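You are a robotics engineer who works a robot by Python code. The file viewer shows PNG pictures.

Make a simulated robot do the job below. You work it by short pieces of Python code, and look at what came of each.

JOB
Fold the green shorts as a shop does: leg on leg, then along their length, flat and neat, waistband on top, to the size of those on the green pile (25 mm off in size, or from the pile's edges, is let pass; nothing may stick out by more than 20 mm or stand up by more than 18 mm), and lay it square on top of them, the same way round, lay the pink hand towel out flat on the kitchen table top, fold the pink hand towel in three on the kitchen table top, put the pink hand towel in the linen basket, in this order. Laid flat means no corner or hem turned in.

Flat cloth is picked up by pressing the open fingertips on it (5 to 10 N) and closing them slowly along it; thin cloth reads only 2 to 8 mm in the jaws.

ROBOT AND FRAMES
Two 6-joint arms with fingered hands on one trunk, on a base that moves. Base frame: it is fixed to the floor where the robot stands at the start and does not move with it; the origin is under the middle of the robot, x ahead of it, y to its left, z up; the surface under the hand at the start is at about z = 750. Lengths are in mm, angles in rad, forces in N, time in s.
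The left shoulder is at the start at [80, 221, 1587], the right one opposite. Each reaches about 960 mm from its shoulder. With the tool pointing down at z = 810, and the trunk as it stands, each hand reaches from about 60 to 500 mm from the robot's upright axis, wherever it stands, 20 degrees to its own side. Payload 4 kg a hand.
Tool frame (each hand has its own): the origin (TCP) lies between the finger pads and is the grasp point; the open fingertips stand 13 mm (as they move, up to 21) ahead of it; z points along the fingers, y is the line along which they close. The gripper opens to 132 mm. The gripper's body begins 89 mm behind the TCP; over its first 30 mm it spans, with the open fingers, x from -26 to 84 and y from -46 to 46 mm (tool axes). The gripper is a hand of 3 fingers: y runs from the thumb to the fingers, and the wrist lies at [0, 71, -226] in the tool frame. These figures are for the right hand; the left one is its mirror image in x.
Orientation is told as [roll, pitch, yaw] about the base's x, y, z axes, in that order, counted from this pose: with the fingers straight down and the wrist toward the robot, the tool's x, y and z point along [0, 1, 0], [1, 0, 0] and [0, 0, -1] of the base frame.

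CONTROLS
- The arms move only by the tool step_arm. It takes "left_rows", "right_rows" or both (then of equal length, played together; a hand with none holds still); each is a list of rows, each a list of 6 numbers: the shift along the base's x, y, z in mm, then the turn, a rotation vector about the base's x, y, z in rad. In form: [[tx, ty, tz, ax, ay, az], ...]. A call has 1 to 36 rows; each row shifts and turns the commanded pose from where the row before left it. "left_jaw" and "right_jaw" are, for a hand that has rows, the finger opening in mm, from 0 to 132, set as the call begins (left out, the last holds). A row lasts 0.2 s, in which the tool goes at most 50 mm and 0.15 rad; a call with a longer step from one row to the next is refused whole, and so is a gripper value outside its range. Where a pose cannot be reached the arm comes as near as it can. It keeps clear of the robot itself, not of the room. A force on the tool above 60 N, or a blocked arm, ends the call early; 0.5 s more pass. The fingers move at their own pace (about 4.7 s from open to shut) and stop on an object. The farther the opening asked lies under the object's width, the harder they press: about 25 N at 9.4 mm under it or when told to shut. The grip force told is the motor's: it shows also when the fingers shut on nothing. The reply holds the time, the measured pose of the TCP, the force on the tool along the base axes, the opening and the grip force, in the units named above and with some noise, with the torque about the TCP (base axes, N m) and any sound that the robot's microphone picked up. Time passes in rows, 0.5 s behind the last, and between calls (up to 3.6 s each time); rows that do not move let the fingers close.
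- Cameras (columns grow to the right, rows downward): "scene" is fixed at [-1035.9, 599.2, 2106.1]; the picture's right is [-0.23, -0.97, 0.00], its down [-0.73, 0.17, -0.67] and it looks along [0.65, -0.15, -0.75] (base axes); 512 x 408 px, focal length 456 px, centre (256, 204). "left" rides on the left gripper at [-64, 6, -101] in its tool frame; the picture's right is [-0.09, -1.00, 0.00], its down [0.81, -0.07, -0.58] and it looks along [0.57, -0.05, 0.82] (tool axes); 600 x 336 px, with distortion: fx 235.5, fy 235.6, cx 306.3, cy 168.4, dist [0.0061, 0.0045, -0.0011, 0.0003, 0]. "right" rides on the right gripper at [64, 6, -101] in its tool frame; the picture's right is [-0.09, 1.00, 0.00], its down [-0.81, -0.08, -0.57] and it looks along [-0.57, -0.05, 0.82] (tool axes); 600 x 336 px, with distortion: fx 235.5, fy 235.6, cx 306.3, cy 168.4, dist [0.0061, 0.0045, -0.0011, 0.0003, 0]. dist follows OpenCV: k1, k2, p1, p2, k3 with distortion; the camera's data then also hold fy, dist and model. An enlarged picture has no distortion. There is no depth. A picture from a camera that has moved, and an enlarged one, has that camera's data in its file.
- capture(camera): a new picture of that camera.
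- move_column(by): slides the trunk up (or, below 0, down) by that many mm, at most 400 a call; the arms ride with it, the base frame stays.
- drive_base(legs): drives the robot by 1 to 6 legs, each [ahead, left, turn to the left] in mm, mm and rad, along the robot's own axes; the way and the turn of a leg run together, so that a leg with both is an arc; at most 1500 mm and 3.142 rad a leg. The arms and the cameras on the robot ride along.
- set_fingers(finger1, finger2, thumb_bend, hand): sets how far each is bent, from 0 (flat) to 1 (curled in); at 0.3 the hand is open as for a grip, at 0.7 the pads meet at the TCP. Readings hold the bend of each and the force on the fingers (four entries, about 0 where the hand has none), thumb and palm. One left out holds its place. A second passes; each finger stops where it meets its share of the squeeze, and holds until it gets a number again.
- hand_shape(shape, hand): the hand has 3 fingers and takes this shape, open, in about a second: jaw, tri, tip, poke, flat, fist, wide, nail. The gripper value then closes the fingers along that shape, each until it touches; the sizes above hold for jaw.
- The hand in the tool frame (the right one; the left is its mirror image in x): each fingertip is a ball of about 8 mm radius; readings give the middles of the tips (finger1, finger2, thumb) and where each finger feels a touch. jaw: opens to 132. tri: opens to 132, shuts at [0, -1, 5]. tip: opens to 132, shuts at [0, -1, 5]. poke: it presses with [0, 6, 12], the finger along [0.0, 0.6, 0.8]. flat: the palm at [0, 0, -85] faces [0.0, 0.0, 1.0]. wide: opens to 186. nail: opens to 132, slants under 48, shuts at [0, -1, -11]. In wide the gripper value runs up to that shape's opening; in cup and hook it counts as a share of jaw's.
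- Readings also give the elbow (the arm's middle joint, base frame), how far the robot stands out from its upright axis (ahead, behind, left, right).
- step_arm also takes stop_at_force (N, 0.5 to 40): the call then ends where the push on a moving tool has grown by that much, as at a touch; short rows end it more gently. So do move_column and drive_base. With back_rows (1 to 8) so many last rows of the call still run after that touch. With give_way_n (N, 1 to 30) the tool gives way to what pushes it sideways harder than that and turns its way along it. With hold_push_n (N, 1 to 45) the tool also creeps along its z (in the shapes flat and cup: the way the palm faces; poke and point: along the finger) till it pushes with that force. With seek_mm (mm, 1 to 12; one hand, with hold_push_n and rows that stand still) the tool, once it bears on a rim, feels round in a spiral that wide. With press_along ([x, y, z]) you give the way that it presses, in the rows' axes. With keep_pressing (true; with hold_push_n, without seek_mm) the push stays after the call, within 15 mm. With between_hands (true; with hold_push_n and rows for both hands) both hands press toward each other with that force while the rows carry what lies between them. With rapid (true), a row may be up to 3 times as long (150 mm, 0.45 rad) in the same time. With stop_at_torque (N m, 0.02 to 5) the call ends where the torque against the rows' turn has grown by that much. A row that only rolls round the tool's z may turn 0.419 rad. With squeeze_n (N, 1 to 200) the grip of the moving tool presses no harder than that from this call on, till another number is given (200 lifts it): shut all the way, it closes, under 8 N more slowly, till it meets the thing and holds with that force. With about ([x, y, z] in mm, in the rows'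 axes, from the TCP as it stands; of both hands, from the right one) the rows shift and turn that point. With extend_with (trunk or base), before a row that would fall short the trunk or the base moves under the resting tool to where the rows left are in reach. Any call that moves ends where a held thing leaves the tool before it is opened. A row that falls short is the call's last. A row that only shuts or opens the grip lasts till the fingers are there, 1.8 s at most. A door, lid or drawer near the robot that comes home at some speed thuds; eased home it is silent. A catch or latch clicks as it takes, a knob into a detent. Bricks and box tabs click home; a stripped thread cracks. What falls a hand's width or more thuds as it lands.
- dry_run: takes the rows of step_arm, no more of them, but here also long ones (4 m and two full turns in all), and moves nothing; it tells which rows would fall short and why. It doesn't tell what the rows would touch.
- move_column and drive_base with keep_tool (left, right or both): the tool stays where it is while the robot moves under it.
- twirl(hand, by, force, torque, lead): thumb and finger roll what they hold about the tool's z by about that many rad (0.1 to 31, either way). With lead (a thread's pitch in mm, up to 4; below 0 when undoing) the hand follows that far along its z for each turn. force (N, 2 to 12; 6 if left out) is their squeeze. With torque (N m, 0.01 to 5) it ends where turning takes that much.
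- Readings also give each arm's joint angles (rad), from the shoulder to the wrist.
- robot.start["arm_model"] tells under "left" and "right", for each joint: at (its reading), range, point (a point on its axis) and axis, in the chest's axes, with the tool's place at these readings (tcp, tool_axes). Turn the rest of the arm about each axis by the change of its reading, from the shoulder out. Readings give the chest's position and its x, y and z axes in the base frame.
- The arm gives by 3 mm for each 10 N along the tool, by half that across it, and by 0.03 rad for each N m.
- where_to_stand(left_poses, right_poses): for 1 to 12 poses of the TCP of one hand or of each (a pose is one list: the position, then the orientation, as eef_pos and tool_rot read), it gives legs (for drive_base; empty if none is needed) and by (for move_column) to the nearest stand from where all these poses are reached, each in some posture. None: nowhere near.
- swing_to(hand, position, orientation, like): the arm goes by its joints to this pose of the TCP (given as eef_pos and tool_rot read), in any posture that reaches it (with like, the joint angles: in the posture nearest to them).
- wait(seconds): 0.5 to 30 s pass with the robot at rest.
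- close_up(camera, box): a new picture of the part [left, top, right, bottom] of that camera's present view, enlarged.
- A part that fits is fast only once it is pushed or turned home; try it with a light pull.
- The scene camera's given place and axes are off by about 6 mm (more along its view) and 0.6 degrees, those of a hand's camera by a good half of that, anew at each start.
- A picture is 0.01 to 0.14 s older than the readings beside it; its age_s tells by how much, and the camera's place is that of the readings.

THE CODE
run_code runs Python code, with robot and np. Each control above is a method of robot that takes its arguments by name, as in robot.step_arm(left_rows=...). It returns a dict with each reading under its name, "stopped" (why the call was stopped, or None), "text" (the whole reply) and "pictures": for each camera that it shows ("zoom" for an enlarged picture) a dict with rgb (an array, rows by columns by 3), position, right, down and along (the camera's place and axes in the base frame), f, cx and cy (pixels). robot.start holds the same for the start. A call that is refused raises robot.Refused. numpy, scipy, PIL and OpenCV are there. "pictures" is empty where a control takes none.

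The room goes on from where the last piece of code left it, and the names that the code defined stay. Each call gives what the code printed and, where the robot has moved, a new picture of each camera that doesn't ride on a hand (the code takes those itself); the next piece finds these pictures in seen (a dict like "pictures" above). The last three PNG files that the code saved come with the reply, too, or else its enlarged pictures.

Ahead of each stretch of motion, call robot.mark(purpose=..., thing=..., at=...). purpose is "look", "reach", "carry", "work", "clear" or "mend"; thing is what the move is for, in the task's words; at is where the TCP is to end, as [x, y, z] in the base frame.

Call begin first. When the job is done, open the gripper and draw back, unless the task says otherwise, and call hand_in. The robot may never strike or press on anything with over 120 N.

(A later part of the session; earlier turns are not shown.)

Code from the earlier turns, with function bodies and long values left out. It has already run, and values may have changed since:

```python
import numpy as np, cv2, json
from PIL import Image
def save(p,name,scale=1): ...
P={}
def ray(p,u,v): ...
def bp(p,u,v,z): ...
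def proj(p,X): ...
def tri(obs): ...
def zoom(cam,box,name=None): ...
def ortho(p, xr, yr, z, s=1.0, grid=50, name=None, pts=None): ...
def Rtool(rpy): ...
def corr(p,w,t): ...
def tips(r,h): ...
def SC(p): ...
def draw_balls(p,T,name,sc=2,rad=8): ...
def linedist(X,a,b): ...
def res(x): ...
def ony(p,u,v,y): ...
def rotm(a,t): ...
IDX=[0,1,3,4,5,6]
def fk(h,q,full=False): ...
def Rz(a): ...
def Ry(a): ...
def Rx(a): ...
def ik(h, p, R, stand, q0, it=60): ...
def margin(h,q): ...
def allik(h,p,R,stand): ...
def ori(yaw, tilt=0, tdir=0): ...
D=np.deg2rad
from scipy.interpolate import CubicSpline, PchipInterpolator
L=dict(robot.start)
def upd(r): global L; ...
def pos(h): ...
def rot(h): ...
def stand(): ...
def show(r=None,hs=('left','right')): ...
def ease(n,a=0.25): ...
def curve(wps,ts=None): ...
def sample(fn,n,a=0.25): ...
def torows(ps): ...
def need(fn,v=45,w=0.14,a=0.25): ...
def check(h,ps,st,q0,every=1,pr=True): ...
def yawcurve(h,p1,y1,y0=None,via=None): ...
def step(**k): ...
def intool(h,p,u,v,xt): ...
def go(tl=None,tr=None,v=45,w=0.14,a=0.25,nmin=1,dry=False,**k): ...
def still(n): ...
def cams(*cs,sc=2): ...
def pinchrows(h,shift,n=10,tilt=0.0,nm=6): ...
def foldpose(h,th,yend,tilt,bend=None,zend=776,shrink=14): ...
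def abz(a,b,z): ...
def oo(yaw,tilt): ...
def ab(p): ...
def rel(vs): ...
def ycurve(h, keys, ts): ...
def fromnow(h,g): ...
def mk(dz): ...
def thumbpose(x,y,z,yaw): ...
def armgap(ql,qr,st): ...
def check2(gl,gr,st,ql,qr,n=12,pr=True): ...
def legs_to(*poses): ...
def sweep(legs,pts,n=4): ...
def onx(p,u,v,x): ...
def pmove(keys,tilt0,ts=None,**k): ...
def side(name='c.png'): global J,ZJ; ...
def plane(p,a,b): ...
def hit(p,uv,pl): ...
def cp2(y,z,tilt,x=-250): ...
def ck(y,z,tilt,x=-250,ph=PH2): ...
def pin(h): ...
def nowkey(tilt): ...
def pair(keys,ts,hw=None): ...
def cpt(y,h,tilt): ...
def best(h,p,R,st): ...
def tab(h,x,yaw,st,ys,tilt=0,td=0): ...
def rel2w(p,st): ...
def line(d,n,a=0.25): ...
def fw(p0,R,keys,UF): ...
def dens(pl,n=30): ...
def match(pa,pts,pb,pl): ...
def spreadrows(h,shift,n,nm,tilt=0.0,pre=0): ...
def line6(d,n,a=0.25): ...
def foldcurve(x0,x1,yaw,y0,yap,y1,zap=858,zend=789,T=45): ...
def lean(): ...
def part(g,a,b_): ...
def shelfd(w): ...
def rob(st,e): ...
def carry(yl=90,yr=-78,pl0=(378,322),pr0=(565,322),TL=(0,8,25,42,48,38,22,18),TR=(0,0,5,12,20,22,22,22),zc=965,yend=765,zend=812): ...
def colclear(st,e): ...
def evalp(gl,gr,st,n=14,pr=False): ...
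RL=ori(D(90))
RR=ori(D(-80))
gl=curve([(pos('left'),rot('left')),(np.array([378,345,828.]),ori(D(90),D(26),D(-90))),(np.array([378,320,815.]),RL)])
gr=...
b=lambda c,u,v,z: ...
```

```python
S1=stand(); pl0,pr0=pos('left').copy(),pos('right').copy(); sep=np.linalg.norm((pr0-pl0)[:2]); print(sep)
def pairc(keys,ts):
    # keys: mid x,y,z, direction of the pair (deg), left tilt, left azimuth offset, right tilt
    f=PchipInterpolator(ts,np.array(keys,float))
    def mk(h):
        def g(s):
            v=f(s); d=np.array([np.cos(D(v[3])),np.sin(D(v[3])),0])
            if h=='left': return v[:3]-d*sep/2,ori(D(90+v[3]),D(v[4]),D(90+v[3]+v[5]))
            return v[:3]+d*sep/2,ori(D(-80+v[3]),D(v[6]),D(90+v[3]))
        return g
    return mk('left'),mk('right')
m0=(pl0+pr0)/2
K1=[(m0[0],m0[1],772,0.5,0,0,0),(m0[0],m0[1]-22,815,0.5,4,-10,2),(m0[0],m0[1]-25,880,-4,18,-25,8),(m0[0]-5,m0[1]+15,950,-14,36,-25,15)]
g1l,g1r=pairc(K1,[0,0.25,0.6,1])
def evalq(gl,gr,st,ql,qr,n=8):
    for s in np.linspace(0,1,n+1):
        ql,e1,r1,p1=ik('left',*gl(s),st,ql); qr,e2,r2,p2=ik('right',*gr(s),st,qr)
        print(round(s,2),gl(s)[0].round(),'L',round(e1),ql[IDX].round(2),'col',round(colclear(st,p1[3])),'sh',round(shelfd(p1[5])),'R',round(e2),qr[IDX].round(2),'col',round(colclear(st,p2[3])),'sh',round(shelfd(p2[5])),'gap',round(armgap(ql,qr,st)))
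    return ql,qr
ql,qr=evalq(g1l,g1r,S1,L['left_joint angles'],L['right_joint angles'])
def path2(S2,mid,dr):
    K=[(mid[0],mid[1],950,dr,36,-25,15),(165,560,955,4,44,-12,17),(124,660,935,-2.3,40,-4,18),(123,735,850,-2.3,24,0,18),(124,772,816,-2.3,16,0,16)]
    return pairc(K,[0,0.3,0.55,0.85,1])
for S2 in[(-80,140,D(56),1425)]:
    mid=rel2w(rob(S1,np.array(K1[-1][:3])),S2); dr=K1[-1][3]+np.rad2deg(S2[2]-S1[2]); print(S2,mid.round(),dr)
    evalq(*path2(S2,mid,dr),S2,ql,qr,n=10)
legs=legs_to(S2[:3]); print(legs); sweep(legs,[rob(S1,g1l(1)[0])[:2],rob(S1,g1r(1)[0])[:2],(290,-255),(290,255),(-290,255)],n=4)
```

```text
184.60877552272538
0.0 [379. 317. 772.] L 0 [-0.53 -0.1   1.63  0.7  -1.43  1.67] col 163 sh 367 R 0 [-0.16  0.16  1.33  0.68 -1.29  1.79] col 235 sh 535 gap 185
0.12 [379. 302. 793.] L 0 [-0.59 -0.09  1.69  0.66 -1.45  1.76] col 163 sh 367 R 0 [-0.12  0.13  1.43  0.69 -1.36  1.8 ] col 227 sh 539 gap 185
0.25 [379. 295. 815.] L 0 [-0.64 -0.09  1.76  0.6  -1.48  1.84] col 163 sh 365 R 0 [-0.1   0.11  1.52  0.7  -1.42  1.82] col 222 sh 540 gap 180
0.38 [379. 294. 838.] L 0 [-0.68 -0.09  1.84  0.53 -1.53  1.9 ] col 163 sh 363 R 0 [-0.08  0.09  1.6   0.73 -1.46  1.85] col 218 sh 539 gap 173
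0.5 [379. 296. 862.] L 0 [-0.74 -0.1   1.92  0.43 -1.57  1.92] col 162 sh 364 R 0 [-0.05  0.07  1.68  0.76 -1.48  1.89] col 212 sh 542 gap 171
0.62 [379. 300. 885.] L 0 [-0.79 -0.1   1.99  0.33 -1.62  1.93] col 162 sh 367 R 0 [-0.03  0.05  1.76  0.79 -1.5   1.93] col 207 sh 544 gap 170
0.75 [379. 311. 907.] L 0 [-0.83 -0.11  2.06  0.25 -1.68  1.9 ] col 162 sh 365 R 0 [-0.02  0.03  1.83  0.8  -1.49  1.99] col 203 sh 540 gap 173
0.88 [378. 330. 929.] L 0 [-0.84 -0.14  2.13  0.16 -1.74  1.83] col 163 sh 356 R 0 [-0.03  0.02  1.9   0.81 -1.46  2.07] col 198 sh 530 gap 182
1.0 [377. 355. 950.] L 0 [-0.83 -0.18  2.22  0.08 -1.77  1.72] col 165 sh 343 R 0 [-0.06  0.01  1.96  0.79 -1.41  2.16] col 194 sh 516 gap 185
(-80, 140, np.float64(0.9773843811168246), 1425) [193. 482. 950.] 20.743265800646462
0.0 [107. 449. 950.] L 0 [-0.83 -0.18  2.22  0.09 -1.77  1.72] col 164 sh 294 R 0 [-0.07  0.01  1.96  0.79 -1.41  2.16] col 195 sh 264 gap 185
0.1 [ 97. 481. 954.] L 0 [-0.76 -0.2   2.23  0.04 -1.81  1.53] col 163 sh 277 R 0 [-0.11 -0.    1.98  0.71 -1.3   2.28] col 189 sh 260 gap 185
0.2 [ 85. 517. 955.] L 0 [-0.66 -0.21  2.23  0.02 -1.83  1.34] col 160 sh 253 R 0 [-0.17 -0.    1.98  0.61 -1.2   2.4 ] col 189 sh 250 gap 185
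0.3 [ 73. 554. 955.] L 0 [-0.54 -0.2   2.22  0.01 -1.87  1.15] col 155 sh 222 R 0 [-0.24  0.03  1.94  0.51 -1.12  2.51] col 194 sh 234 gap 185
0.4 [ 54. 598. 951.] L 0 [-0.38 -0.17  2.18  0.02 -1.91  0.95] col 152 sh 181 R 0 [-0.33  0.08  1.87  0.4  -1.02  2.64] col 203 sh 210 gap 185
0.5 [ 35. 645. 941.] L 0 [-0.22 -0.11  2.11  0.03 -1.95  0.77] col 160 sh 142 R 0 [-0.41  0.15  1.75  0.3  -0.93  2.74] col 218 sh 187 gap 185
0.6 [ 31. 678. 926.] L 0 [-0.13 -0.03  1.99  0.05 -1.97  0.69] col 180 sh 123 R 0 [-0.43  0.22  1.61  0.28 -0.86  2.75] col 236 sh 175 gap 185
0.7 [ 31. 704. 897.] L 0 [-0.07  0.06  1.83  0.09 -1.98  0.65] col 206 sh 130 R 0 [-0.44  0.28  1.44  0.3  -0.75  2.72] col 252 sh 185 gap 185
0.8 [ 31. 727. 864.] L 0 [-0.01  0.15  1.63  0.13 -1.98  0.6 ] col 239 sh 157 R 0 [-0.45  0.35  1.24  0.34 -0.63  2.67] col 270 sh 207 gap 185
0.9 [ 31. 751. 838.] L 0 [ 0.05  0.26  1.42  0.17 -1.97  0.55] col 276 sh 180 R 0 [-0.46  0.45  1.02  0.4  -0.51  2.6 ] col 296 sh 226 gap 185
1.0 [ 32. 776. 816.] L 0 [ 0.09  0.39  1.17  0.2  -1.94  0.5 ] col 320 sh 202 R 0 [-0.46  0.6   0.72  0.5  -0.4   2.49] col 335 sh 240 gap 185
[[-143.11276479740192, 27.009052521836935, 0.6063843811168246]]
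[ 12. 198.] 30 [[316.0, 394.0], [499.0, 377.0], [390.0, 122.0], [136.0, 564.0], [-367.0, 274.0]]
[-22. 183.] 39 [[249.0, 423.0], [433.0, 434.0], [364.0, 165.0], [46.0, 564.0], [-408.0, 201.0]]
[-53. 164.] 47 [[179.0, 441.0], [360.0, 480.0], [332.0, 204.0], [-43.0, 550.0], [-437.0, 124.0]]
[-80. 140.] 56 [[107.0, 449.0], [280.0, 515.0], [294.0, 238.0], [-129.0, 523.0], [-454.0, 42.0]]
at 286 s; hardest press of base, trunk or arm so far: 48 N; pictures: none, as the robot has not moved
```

```python
robot.mark(purpose='carry',thing='pink hand towel',at=[32,776,816])
K1=[(m0[0],m0[1],772,0.5,0,0,0),(m0[0],m0[1]-20,815,0.5,4,-10,2),(m0[0],m0[1]-18,880,-4,18,-20,8),(m0[0]-5,m0[1]+18,950,-14,36,-20,15)]
g1l,g1r=pairc(K1,[0,0.25,0.6,1])
r=go(fromnow('left',g1l),fromnow('right',g1r),v=28,w=0.12); show(); lean()
cams(); zt=zoom('scene',[205,95,295,175],'zt.png')
```

```text
t 289.4 stopped None stand [  46.7    207.2      0.371 1425.3  ]
  left [375.6 357.8 947.2] [-0.236 -0.576  1.398] F [2.1, -1.6, -1.7] w 15.0 g 19.7 q [-0.83 -0.15  0.    2.19  0.08 -1.83  1.74]
  right [556.1 313.  947.1] [ 0.049  0.253 -1.632] F [-2.1, -0.7, 0.0] w 12.6 g 19.9 q [-0.07  0.01  0.    1.96  0.78 -1.4   2.16]
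[]
at 289 s; hardest press of base, trunk or arm so far: 48 N; pictures: scene, left.png, right.png, zt.png
```

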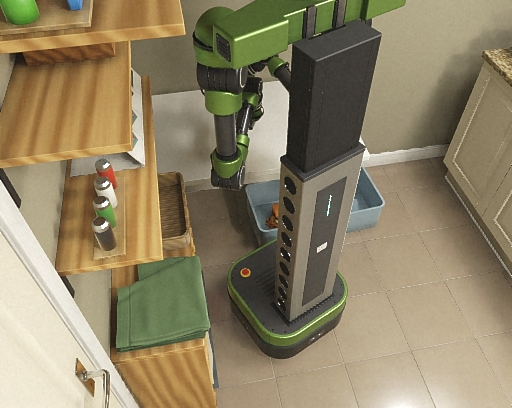

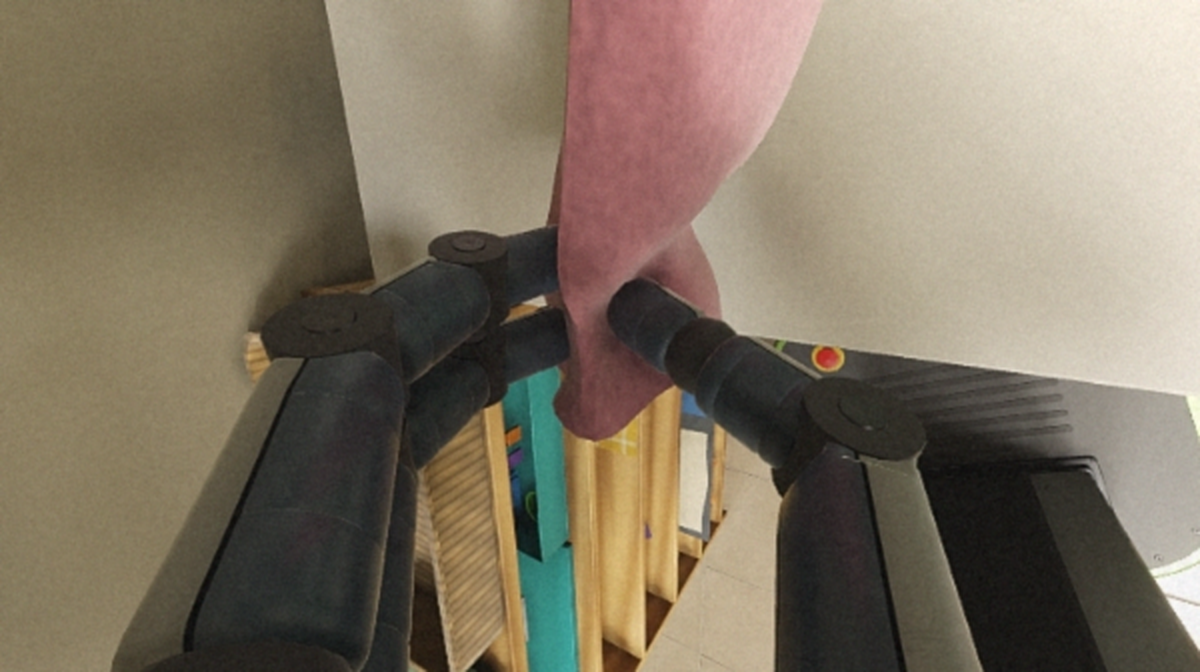

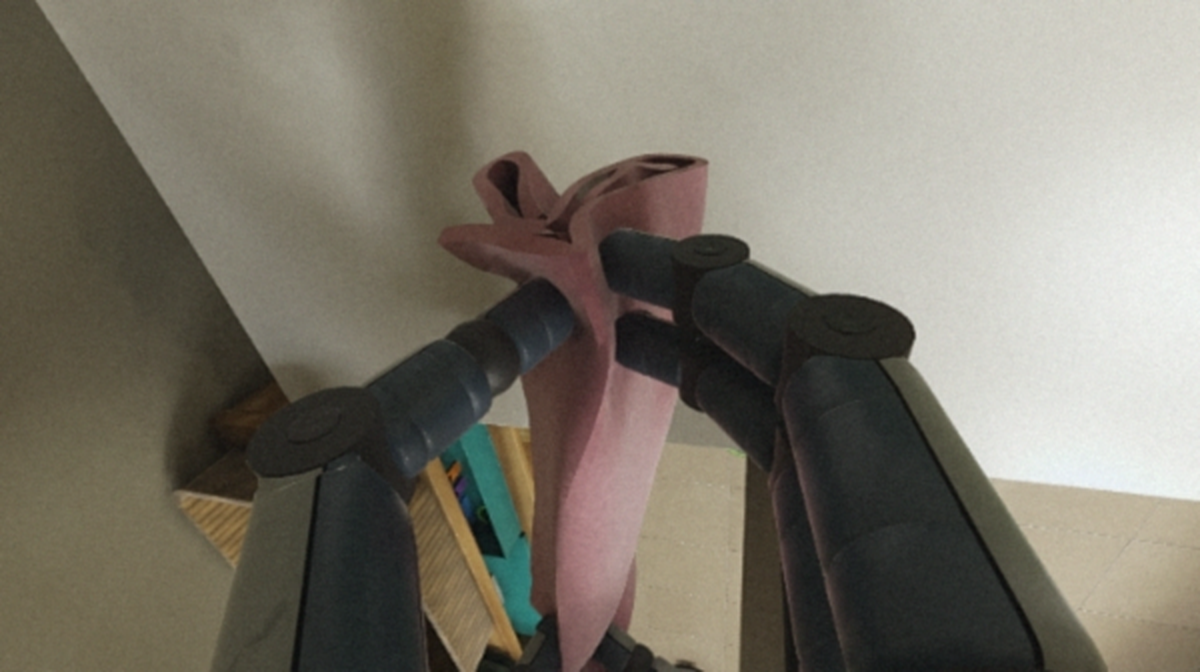

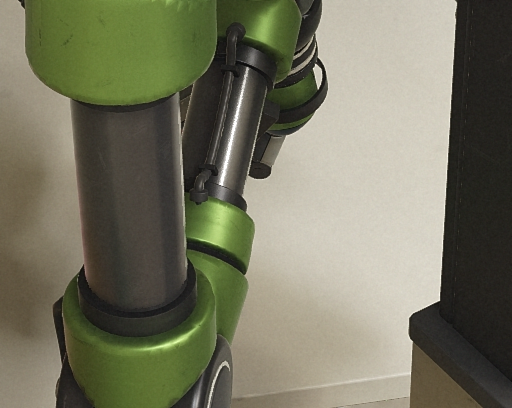

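```python
r=upd(robot.drive_base(legs=legs_to((-80,140,D(56))))); show(); lean()
cams(); zt=zoom('scene',[150,130,260,260],'zt.png')
```

```text
t 291.9 stopped None stand [ -76.6    140.7      0.974 1425.2  ]
  left [105.4 453.  947.2] [-0.236 -0.578  2.   ] F [3.1, 0.5, -1.5] w 14.6 g 20.2 q [-0.83 -0.16  0.    2.2   0.08 -1.83  1.74]
  right [279.9 518.7 947.4] [ 0.049  0.255 -1.028] F [-1.8, -1.3, 0.7] w 12.2 g 20.1 q [-0.07  0.01  0.    1.96  0.78 -1.4   2.16]
[]
at 292 s; hardest press of base, trunk or arm so far: 48 N; pictures: scene, left.png, right.png, zt.png
```

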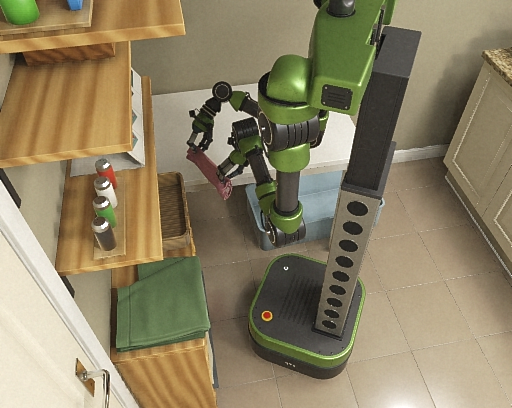

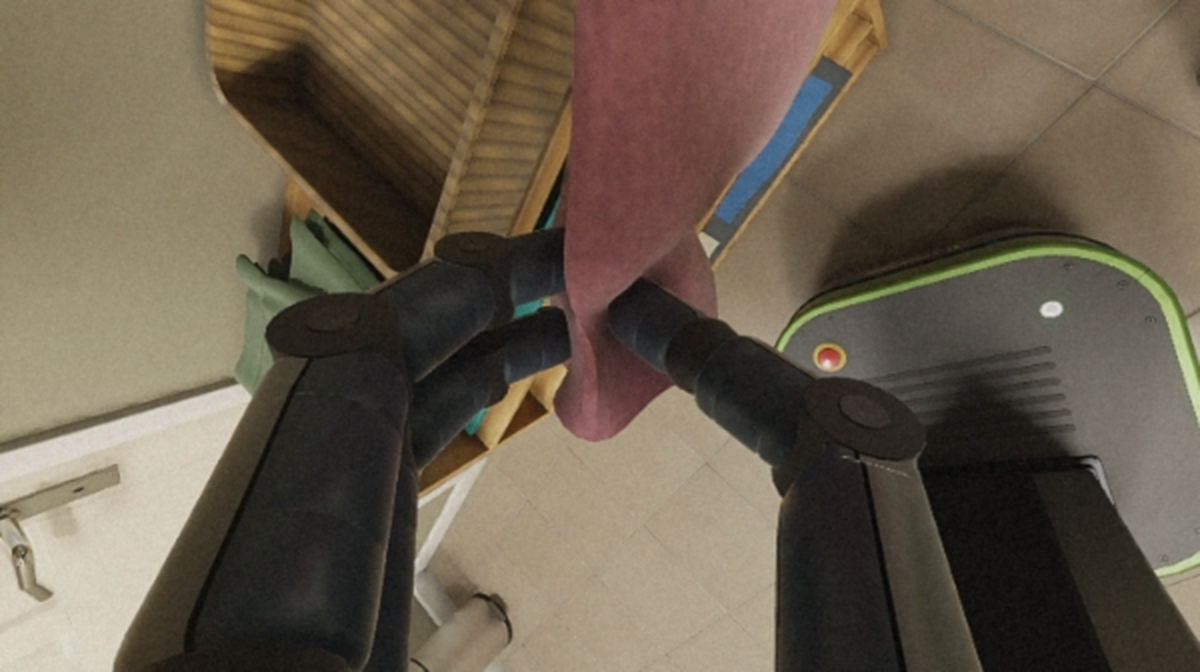

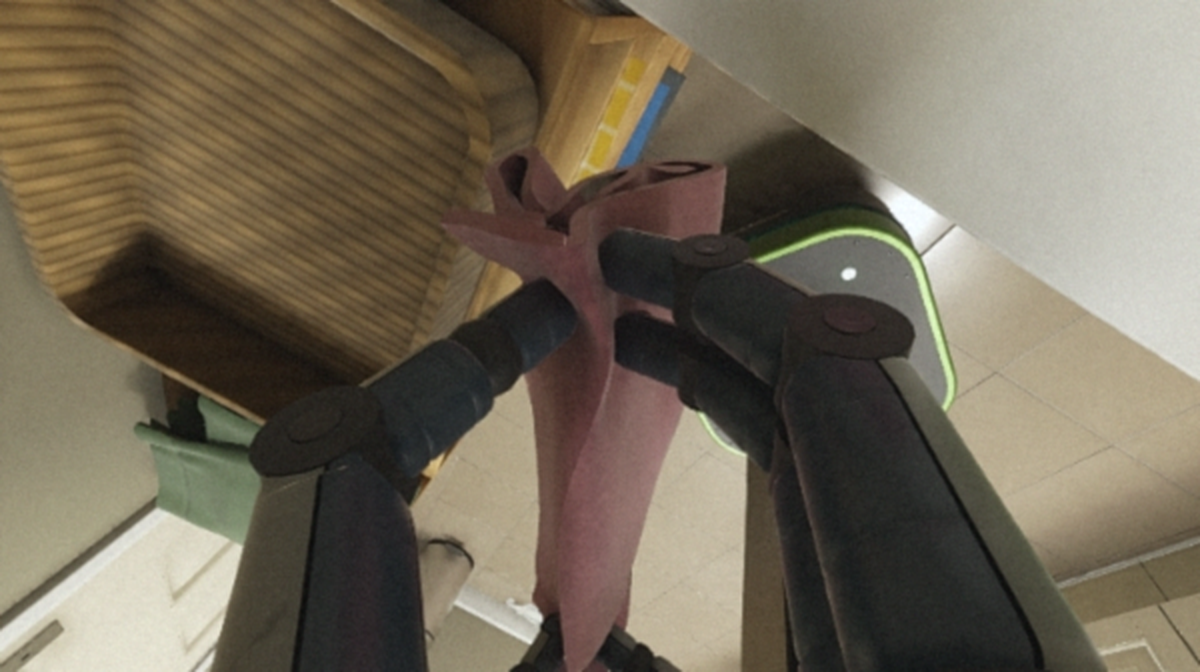

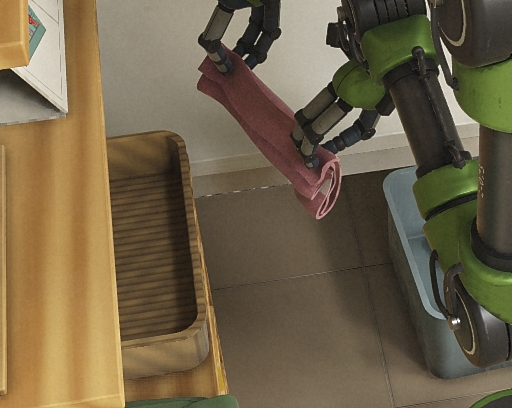

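```python
ZT=SC(zt)
print('rim back left',tri([(P['left'],217/2,92/2),(P['right'],62/2,302/2)]))
print('floor back left',tri([(P['left'],300/2,52/2),(P['right'],148/2,238/2)]))
print('towel bottom right',tri([(P['right'],725/2,165/2),(ZT,232,100)]),'tail',tri([(P['right'],530/2,147/2),(ZT,198,85)]))
I1=ortho(P['right'],(-100,340),(560,920),848,1.6); I2=ortho(P['left'],(-100,340),(560,920),848,1.6)
I=Image.new('RGB',(I1.width*2,I1.height)); I.paste(I1,(0,0)); I.paste(I2,(I1.width,0)); I.save('o.png')
zs=zoom('right',[50,185,140,280],'zr.png'); zs_l=zoom('left',[105,90,205,205],'zl.png')
```

```text
rim back left (array([-40.75830911, 899.11870347, 839.23605411]), [1.6, 1.6])
floor back left (array([ 12.49415892, 876.67780089, 788.35526398]), [2.7, 2.7])
towel bottom right (array([306.38457115, 520.13837463, 863.39274752]), [10.5, 10.5]) tail (array([293.3047691 , 567.84618   , 907.56082662]), [2.2, 2.2])
at 292 s; hardest press of base, trunk or arm so far: 48 N; pictures: o.png, zr.png, zl.png
```

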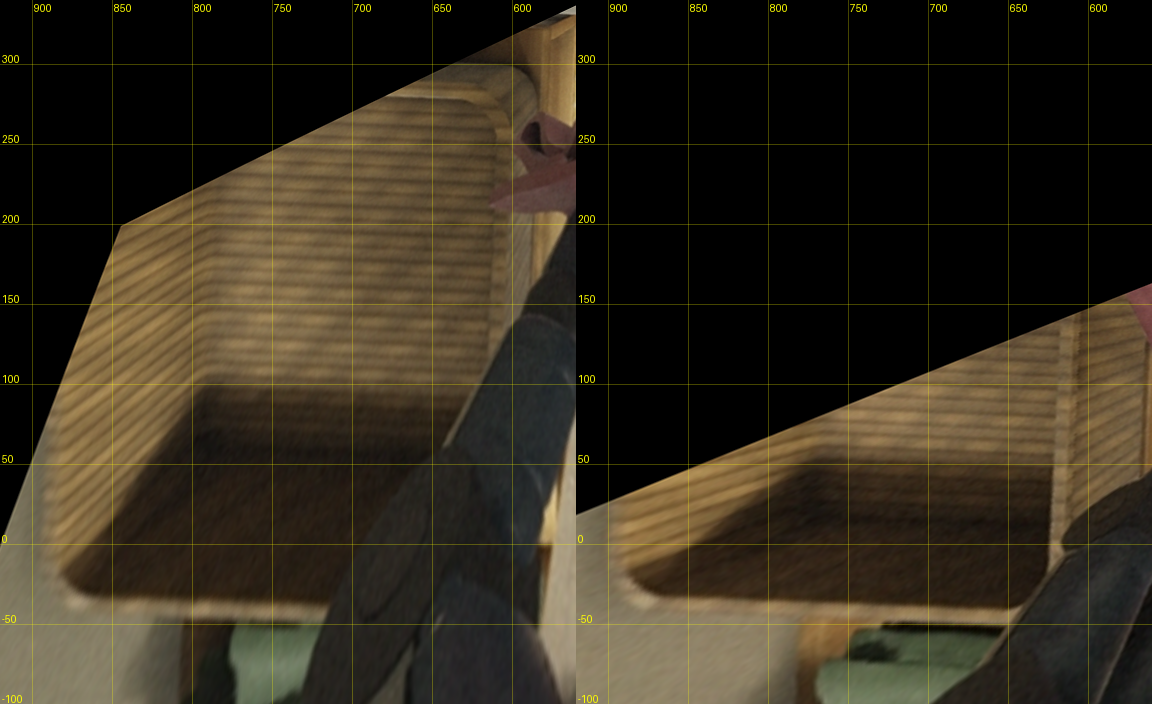

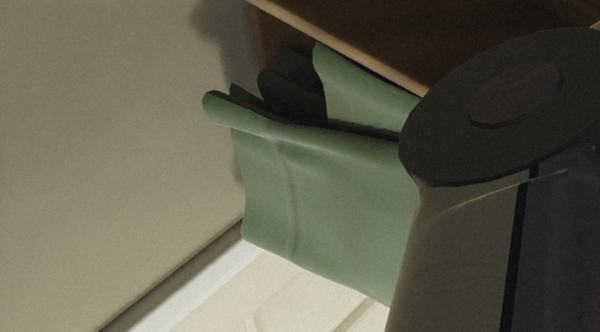

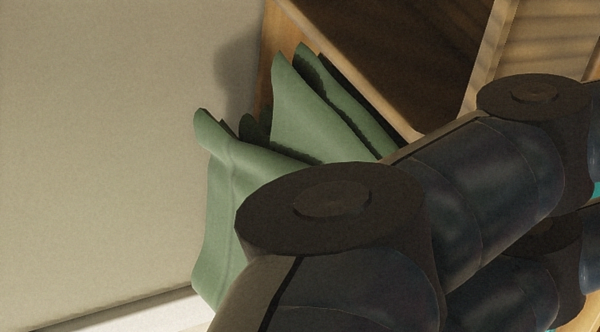

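```python
S2=stand(); mid=(pos('left')+pos('right'))/2; dv=pos('right')-pos('left'); dr=np.rad2deg(np.arctan2(dv[1],dv[0]))
K=[(mid[0],mid[1],948,dr,36,-20,15),(158,570,956,6,46,-10,17),(126,655,945,-2.3,46,-4,18),(124,686,884,-2.3,36,0,18),(125,735,853,-2.3,27,0,18),(126,772,833,-2.3,21,0,17),(126,776,818,-2.3,19,0,16)]
g2l,g2r=pairc(K,[0,0.22,0.44,0.62,0.78,0.93,1]); g2l,g2r=fromnow('left',g2l),fromnow('right',g2r)
ql,qr=evalq(g2l,g2r,S2,L['left_joint angles'],L['right_joint angles'],n=12)
o=go(g2l,g2r,v=24,w=0.1,dry=True)
```

```text
0.0 [105. 453. 947.] L 0 [-0.82 -0.16  2.2   0.08 -1.83  1.73] col 163 sh 289 R 0 [-0.08  0.01  1.95  0.78 -1.39  2.17] col 195 sh 261 gap 186
0.08 [ 89. 495. 952.] L 0 [-0.73 -0.19  2.22  0.02 -1.85  1.52] col 162 sh 268 R 0 [-0.15  0.02  1.95  0.69 -1.28  2.29] col 195 sh 247 gap 186
0.17 [ 74. 535. 955.] L 0 [-0.62 -0.21  2.22 -0.03 -1.86  1.31] col 158 sh 244 R 0 [-0.23  0.04  1.93  0.58 -1.17  2.42] col 197 sh 231 gap 186
0.25 [ 60. 575. 955.] L 0 [-0.49 -0.2   2.21 -0.03 -1.87  1.11] col 153 sh 211 R 0 [-0.3   0.07  1.89  0.48 -1.09  2.54] col 203 sh 214 gap 186
0.33 [ 45. 617. 952.] L 0 [-0.33 -0.18  2.18 -0.02 -1.88  0.9 ] col 150 sh 175 R 0 [-0.37  0.12  1.82  0.36 -1.    2.67] col 211 sh 194 gap 186
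0.42 [ 34. 652. 947.] L 0 [-0.23 -0.14  2.13 -0.03 -1.88  0.75] col 153 sh 151 R 0 [-0.42  0.17  1.74  0.28 -0.94  2.76] col 222 sh 178 gap 186
0.5 [ 32. 670. 930.] L 0 [-0.19 -0.1   2.05 -0.02 -1.88  0.72] col 162 sh 144 R 0 [-0.44  0.2   1.64  0.28 -0.87  2.76] col 230 sh 178 gap 185
0.58 [ 32. 682. 895.] L 0 [-0.13 -0.04  1.91  0.03 -1.9   0.7 ] col 178 sh 148 R 0 [-0.44  0.22  1.51  0.3  -0.77  2.72] col 236 sh 197 gap 185
0.67 [ 32. 702. 873.] L 0 [-0.07  0.04  1.78  0.08 -1.92  0.65] col 201 sh 154 R 0 [-0.45  0.28  1.37  0.32 -0.69  2.69] col 250 sh 207 gap 185
0.75 [ 32. 730. 858.] L 0 [-0.    0.14  1.63  0.12 -1.94  0.59] col 234 sh 164 R 0 [-0.46  0.36  1.21  0.35 -0.6   2.66] col 273 sh 212 gap 185
0.83 [ 33. 754. 846.] L 0 [ 0.04  0.23  1.48  0.14 -1.95  0.55] col 266 sh 174 R 0 [-0.46  0.45  1.03  0.39 -0.53  2.61] col 297 sh 218 gap 185
0.92 [ 34. 774. 835.] L 0 [ 0.08  0.31  1.34  0.16 -1.94  0.52] col 295 sh 183 R 0 [-0.47  0.54  0.85  0.43 -0.46  2.56] col 322 sh 224 gap 185
1.0 [ 34. 780. 818.] L 0 [ 0.09  0.35  1.23  0.17 -1.91  0.5 ] col 310 sh 200 R 0 [-0.47  0.61  0.69  0.5  -0.39  2.48] col 339 sh 238 gap 185
n 29 every row is in reach
left fingertips at the last pose, as now bent (base frame): [[47.0, 793.0, 817.0], [23.0, 794.0, 818.0], [34.0, 771.0, 814.0]]
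right fingertips at the last pose, as now bent (base frame): [[231.0, 772.0, 813.0], [207.0, 768.0, 812.0], [216.0, 791.0, 820.0]]
at 292 s; hardest press of base, trunk or arm so far: 48 N; pictures: scene
```

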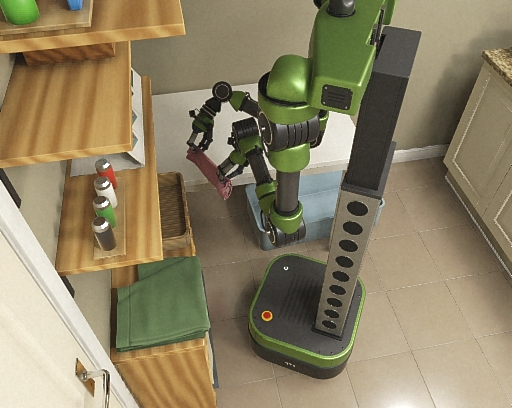

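```python
robot.mark(purpose='carry',thing='pink hand towel',at=[34,780,818])
r=go(g2l,g2r,v=24,w=0.1); show(); lean()
cams(); zt=zoom('scene',[150,165,205,260],'zt.png')
```

```text
t 299.0 stopped None stand [ -76.7    140.7      0.974 1425.2  ]
  left [ 33.5 780.4 817.8] [ 0.    -0.337  1.527] F [1.6, 0.7, 2.5] w 13.9 g 19.6 q [ 0.08  0.34  0.    1.25  0.17 -1.92  0.5 ]
  right [218.2 772.6 817.8] [ 0.051  0.276 -1.428] F [-1.5, -0.3, 2.3] w 11.9 g 20.8 q [-0.46  0.58  0.    0.76  0.48 -0.42  2.5 ]
[]
at 299 s; hardest press of base, trunk or arm so far: 48 N; pictures: scene, left.png, right.png, zt.png
```

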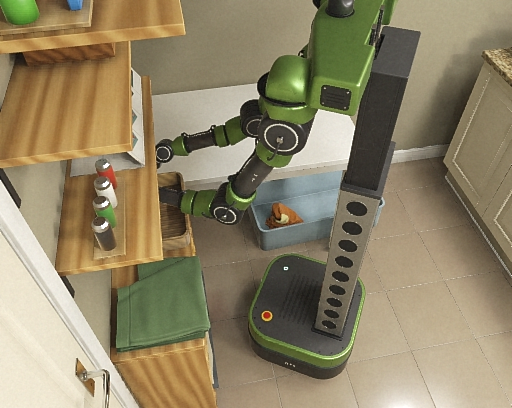

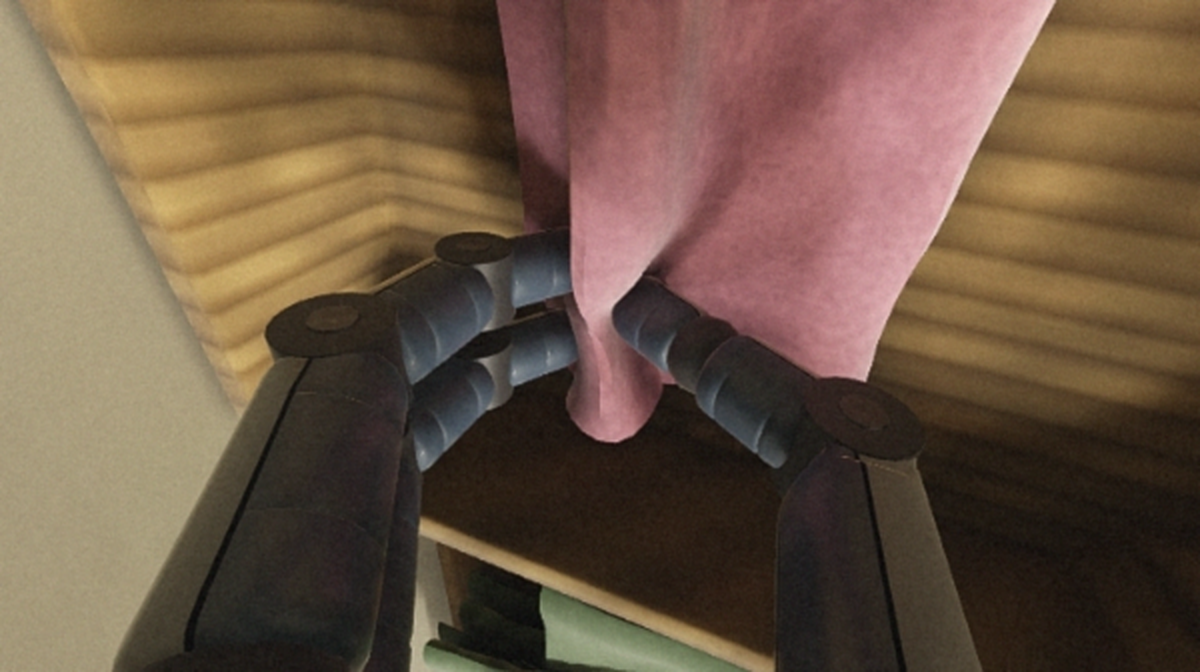

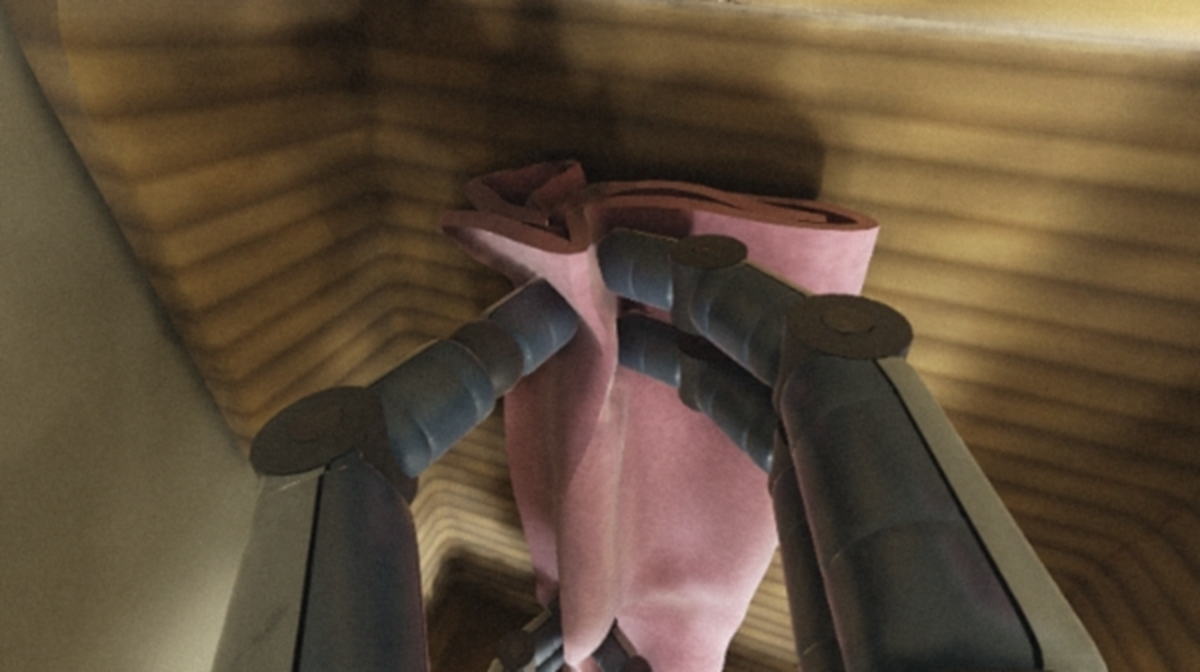

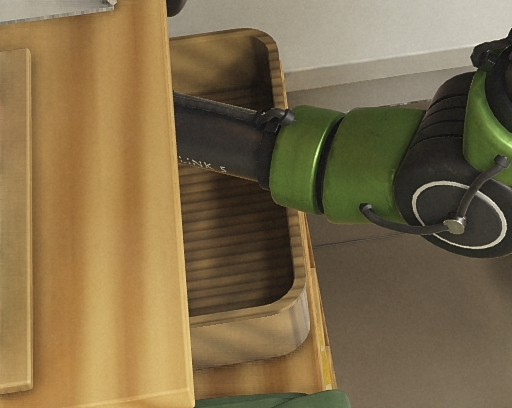

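```python
robot.mark(purpose='clear',thing='pink hand towel',at=[34,780,830])
rows=rel([(0,0,0.5),(0,0,0.8),(0,0,1),(0,0,1),(0,0,1.2),(0,0,1.2),(0,0,1.5),(0,0,2),(0,0,2)])
r=step(left_rows=rows,right_rows=rows,left_jaw=66,right_jaw=66); show(); lean()
cams()
```

```text
t 302.8 stopped None stand [ -76.7    140.7      0.974 1425.2  ]
  left [ 34.2 780.8 829.1] [-0.002 -0.332  1.529] F [1.2, 0.1, -1.0] w 67.3 g 0.0 q [ 0.08  0.34  0.    1.29  0.18 -1.95  0.51]
  right [218.5 771.9 828. ] [ 0.051  0.276 -1.429] F [-0.4, -1.4, 1.0] w 66.6 g 0.1 q [-0.46  0.56  0.    0.83  0.44 -0.46  2.56]
[]
at 303 s; hardest press of base, trunk or arm so far: 48 N; pictures: scene, left.png, right.png
```

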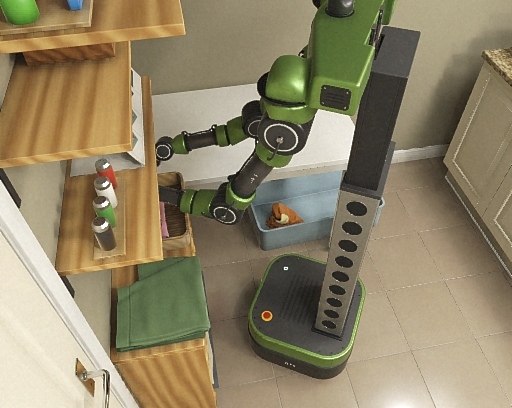

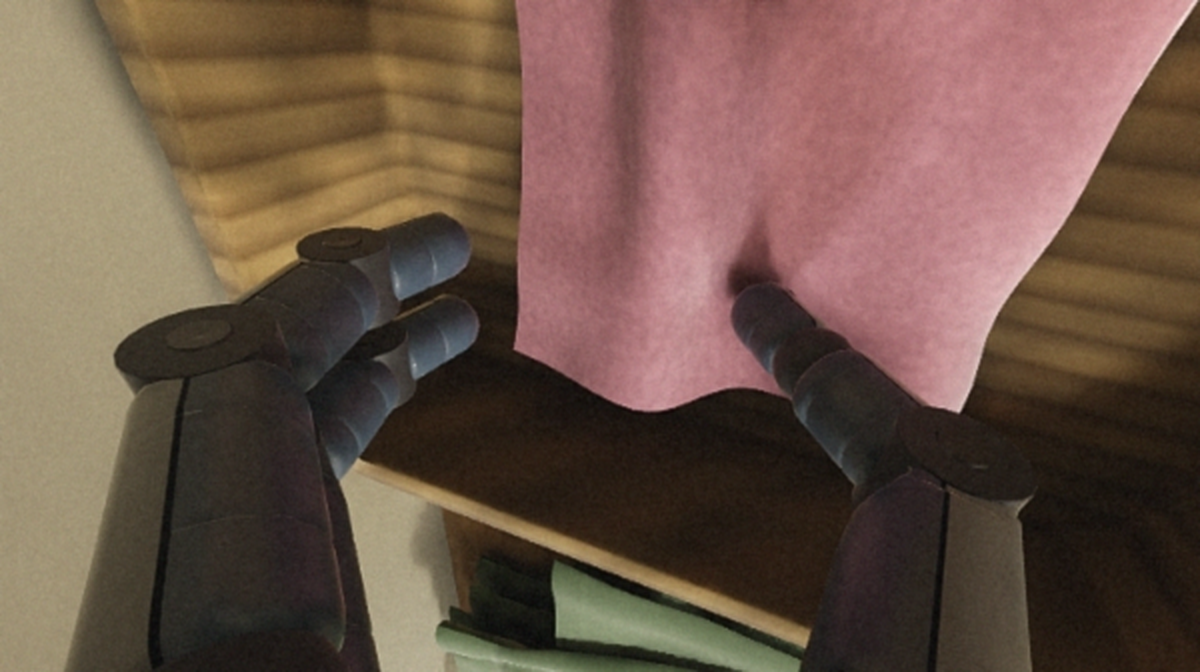

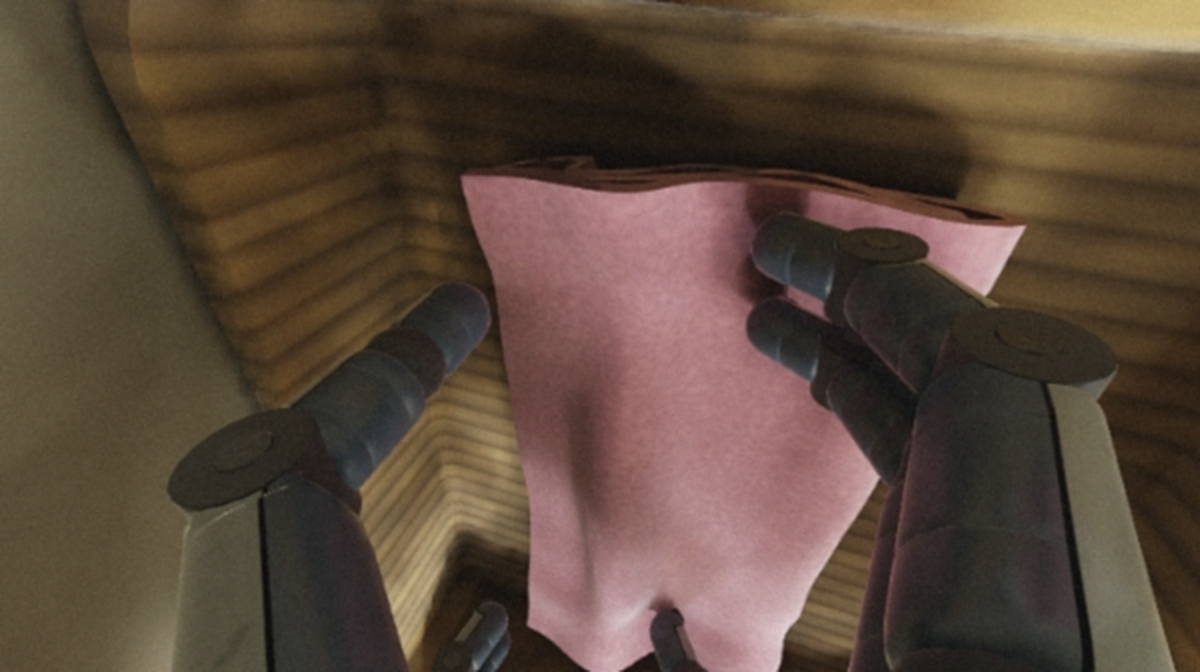

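```python
zr=zoom('right',[220,50,400,150],'zr.png'); zl=zoom('left',[230,100,410,230],'zl.png'); zr2=zoom('right',[230,250,420,336],'zr2.png')
print(np.round(tips(L,'left')),np.round(tips(L,'right')))
b=lambda c,u,v,z:bp(P[c],u/2,v/2,z).round()
print('E2 left',tri([(P['left'],515/2,348/2),(P['right'],528/2,623/2)]),'E2 right',b('right',462,177,812),'F2 right',b('right',1025,227,806),'F2 left',b('left',962,410,806))
```

```text
[[ 48. 821. 837.]
 [ 24. 821. 838.]
 [ 32. 741. 811.]] [[236. 736. 813.]
 [212. 732. 812.]
 [213. 813. 836.]]
E2 left (array([  8.11310071, 814.64488402, 818.03823197]), [1.1, 1.1]) E2 right [243. 821. 812.] F2 right [247. 687. 806.] F2 left [ 15. 688. 806.]
at 303 s; hardest press of base, trunk or arm so far: 48 N; pictures: zr.png, zl.png, zr2.png
```

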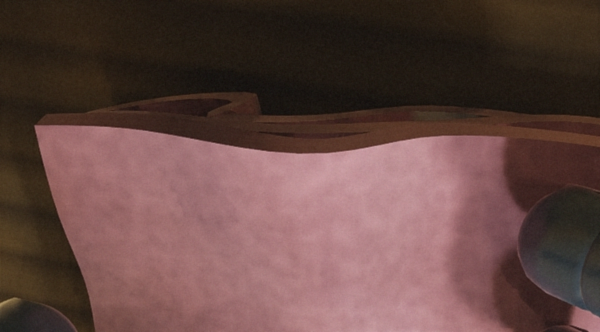

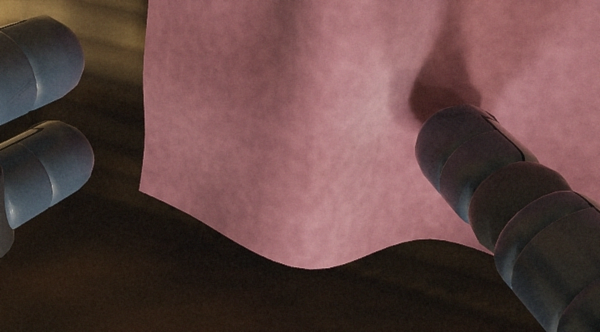

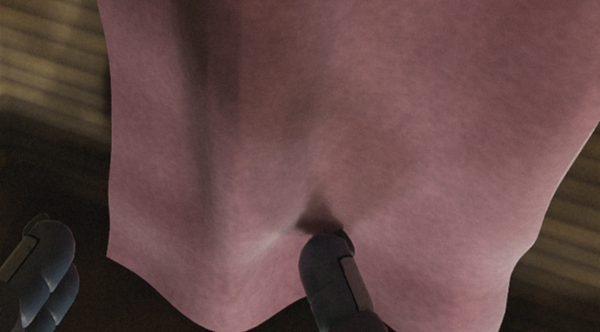

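```python
robot.mark(purpose='work',thing='pink hand towel',at=[32,737,827])
rows=rel([(0,0,-1.3),(0,-1,-1.2)])+line([-1.7,-43,0],9)
r=step(left_rows=rows,right_rows=rows); show(); lean()
cams(); zr=zoom('right',[200,50,400,160],'zr.png')
```

```text
t 305.4 stopped None stand [ -76.7    140.6      0.974 1425.2  ]
  left [ 32.8 736.5 826.9] [-0.002 -0.332  1.529] F [0.6, 1.0, 0.5] w 66.0 g 0.0 q [ 0.04  0.23  0.    1.44  0.2  -1.98  0.56]
  right [217.5 728.3 825.7] [ 0.051  0.276 -1.429] F [-0.3, -0.5, 1.8] w 66.0 g 0.1 q [-0.45  0.4   0.    1.08  0.38 -0.55  2.62]
[]
at 305 s; hardest press of base, trunk or arm so far: 48 N; pictures: scene, left.png, right.png, zr.png
```

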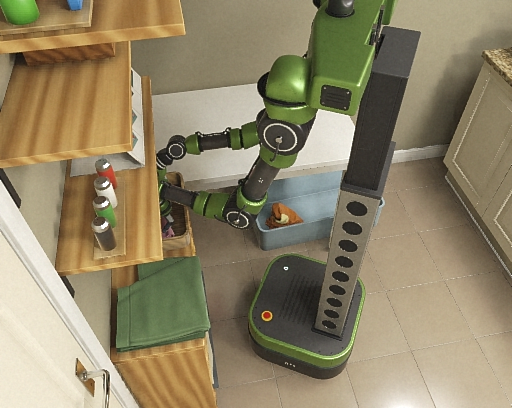

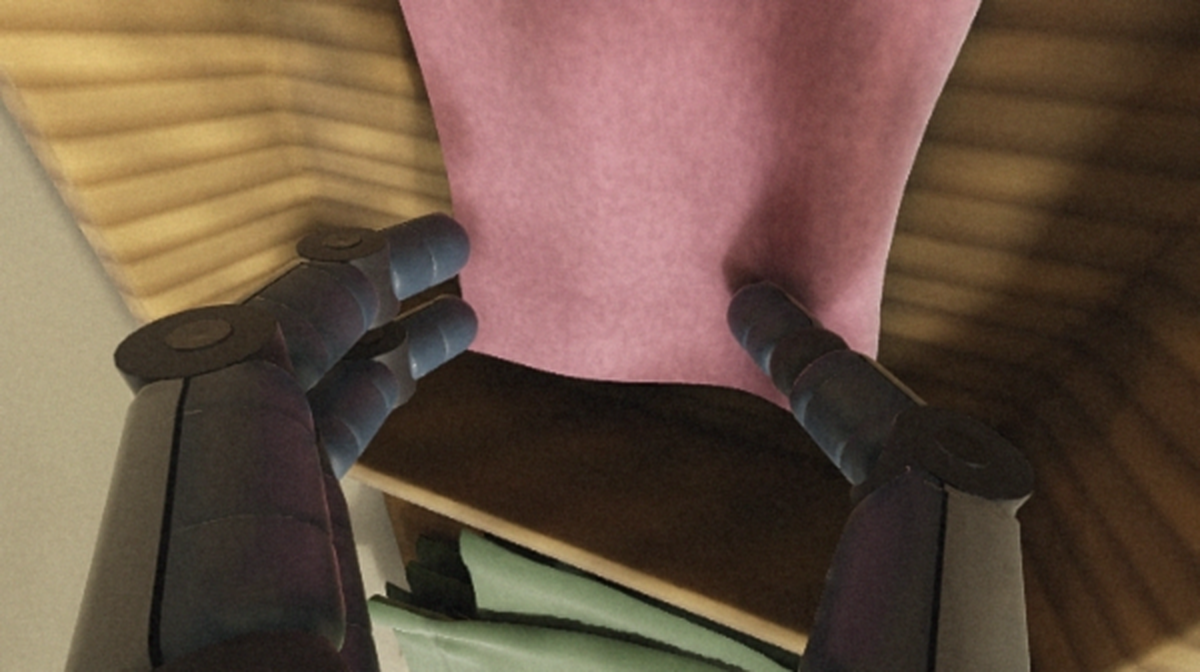

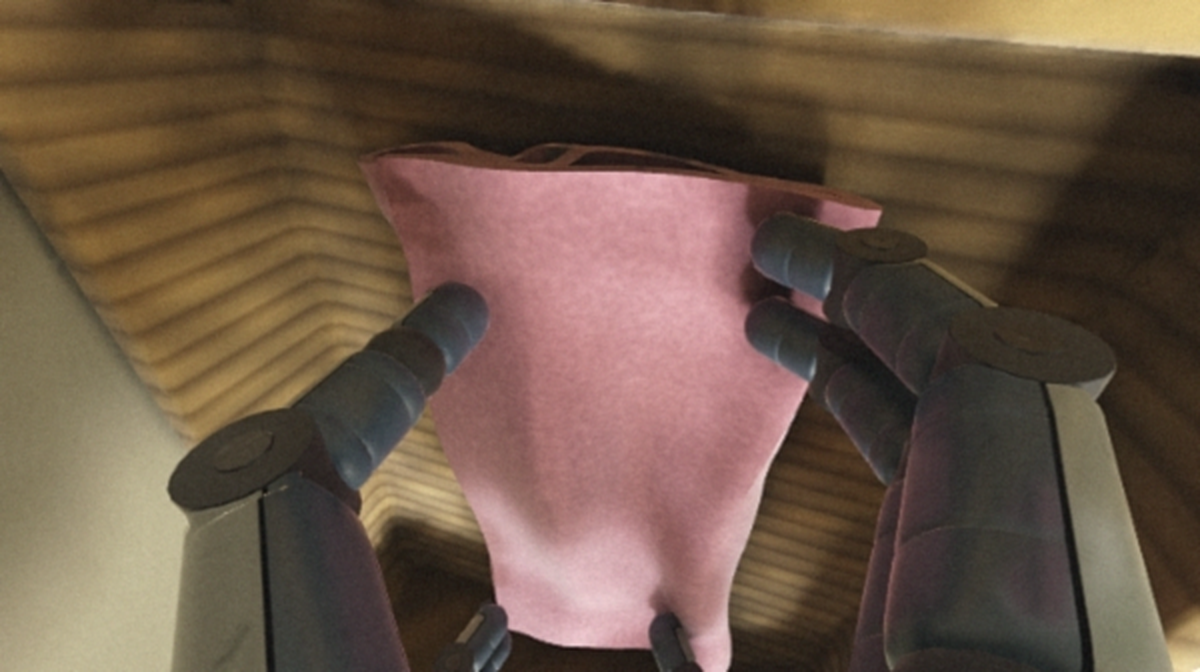

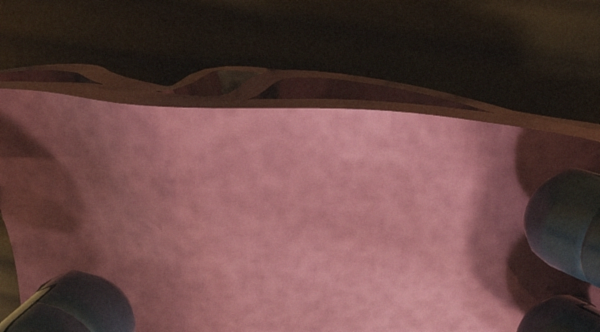

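```python
robot.mark(purpose='clear',thing='pink hand towel',at=[40,690,915])
mid=(pos('left')+pos('right'))/2
K=[(mid[0],mid[1],826,-2.3,19,0,16),(mid[0],mid[1]+2,865,-2.3,28,0,17),(mid[0]+2,mid[1]-35,915,-2.3,42,0,18)]
g3l,g3r=pairc(K,[0,0.42,1]); g3l,g3r=fromnow('left',g3l),fromnow('right',g3r)
ql,qr=evalq(g3l,g3r,stand(),L['left_joint angles'],L['right_joint angles'],n=4)
r=go(g3l,g3r,v=28,w=0.12); show(); lean()
cams(); ortho(P['right'],(-80,320),(590,900),805,2,name='o.png')
```

```text
0.0 [ 33. 736. 827.] L 0 [ 0.05  0.24  1.42  0.19 -1.97  0.55] col 270 sh 191 R 0 [-0.46  0.42  1.04  0.39 -0.53  2.61] col 288 sh 236 gap 185
0.25 [ 33. 738. 850.] L 0 [ 0.03  0.19  1.54  0.15 -1.97  0.57] col 254 sh 169 R 0 [-0.46  0.4   1.13  0.35 -0.59  2.65] col 284 sh 214 gap 185
0.5 [ 33. 737. 873.] L 0 [-0.    0.14  1.66  0.1  -1.95  0.59] col 237 sh 151 R 0 [-0.46  0.39  1.21  0.33 -0.65  2.69] col 280 sh 194 gap 185
0.75 [ 34. 724. 894.] L 0 [-0.05  0.07  1.79  0.05 -1.93  0.62] col 212 sh 135 R 0 [-0.45  0.34  1.34  0.3  -0.72  2.72] col 268 sh 178 gap 185
1.0 [ 35. 701. 915.] L 0 [-0.13 -0.02  1.93 -0.02 -1.89  0.68] col 184 sh 134 R 0 [-0.44  0.28  1.49  0.29 -0.8   2.74] col 251 sh 171 gap 185
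t 307.2 stopped None stand [ -76.7    140.6      0.974 1425.2  ]
  left [ 35.1 701.8 914.7] [ 0.003 -0.735  1.532] F [1.0, 0.1, -1.0] w 66.6 g 0.0 q [-0.15 -0.02  0.    1.94 -0.03 -1.89  0.7 ]
  right [219.5 693.6 915.1] [ 0.056  0.304 -1.428] F [0.2, -0.8, 1.1] w 66.0 g 0.1 q [-0.44  0.27  0.    1.52  0.29 -0.82  2.74]
[]
at 307 s; hardest press of base, trunk or arm so far: 48 N; pictures: scene, left.png, right.png, o.png
```

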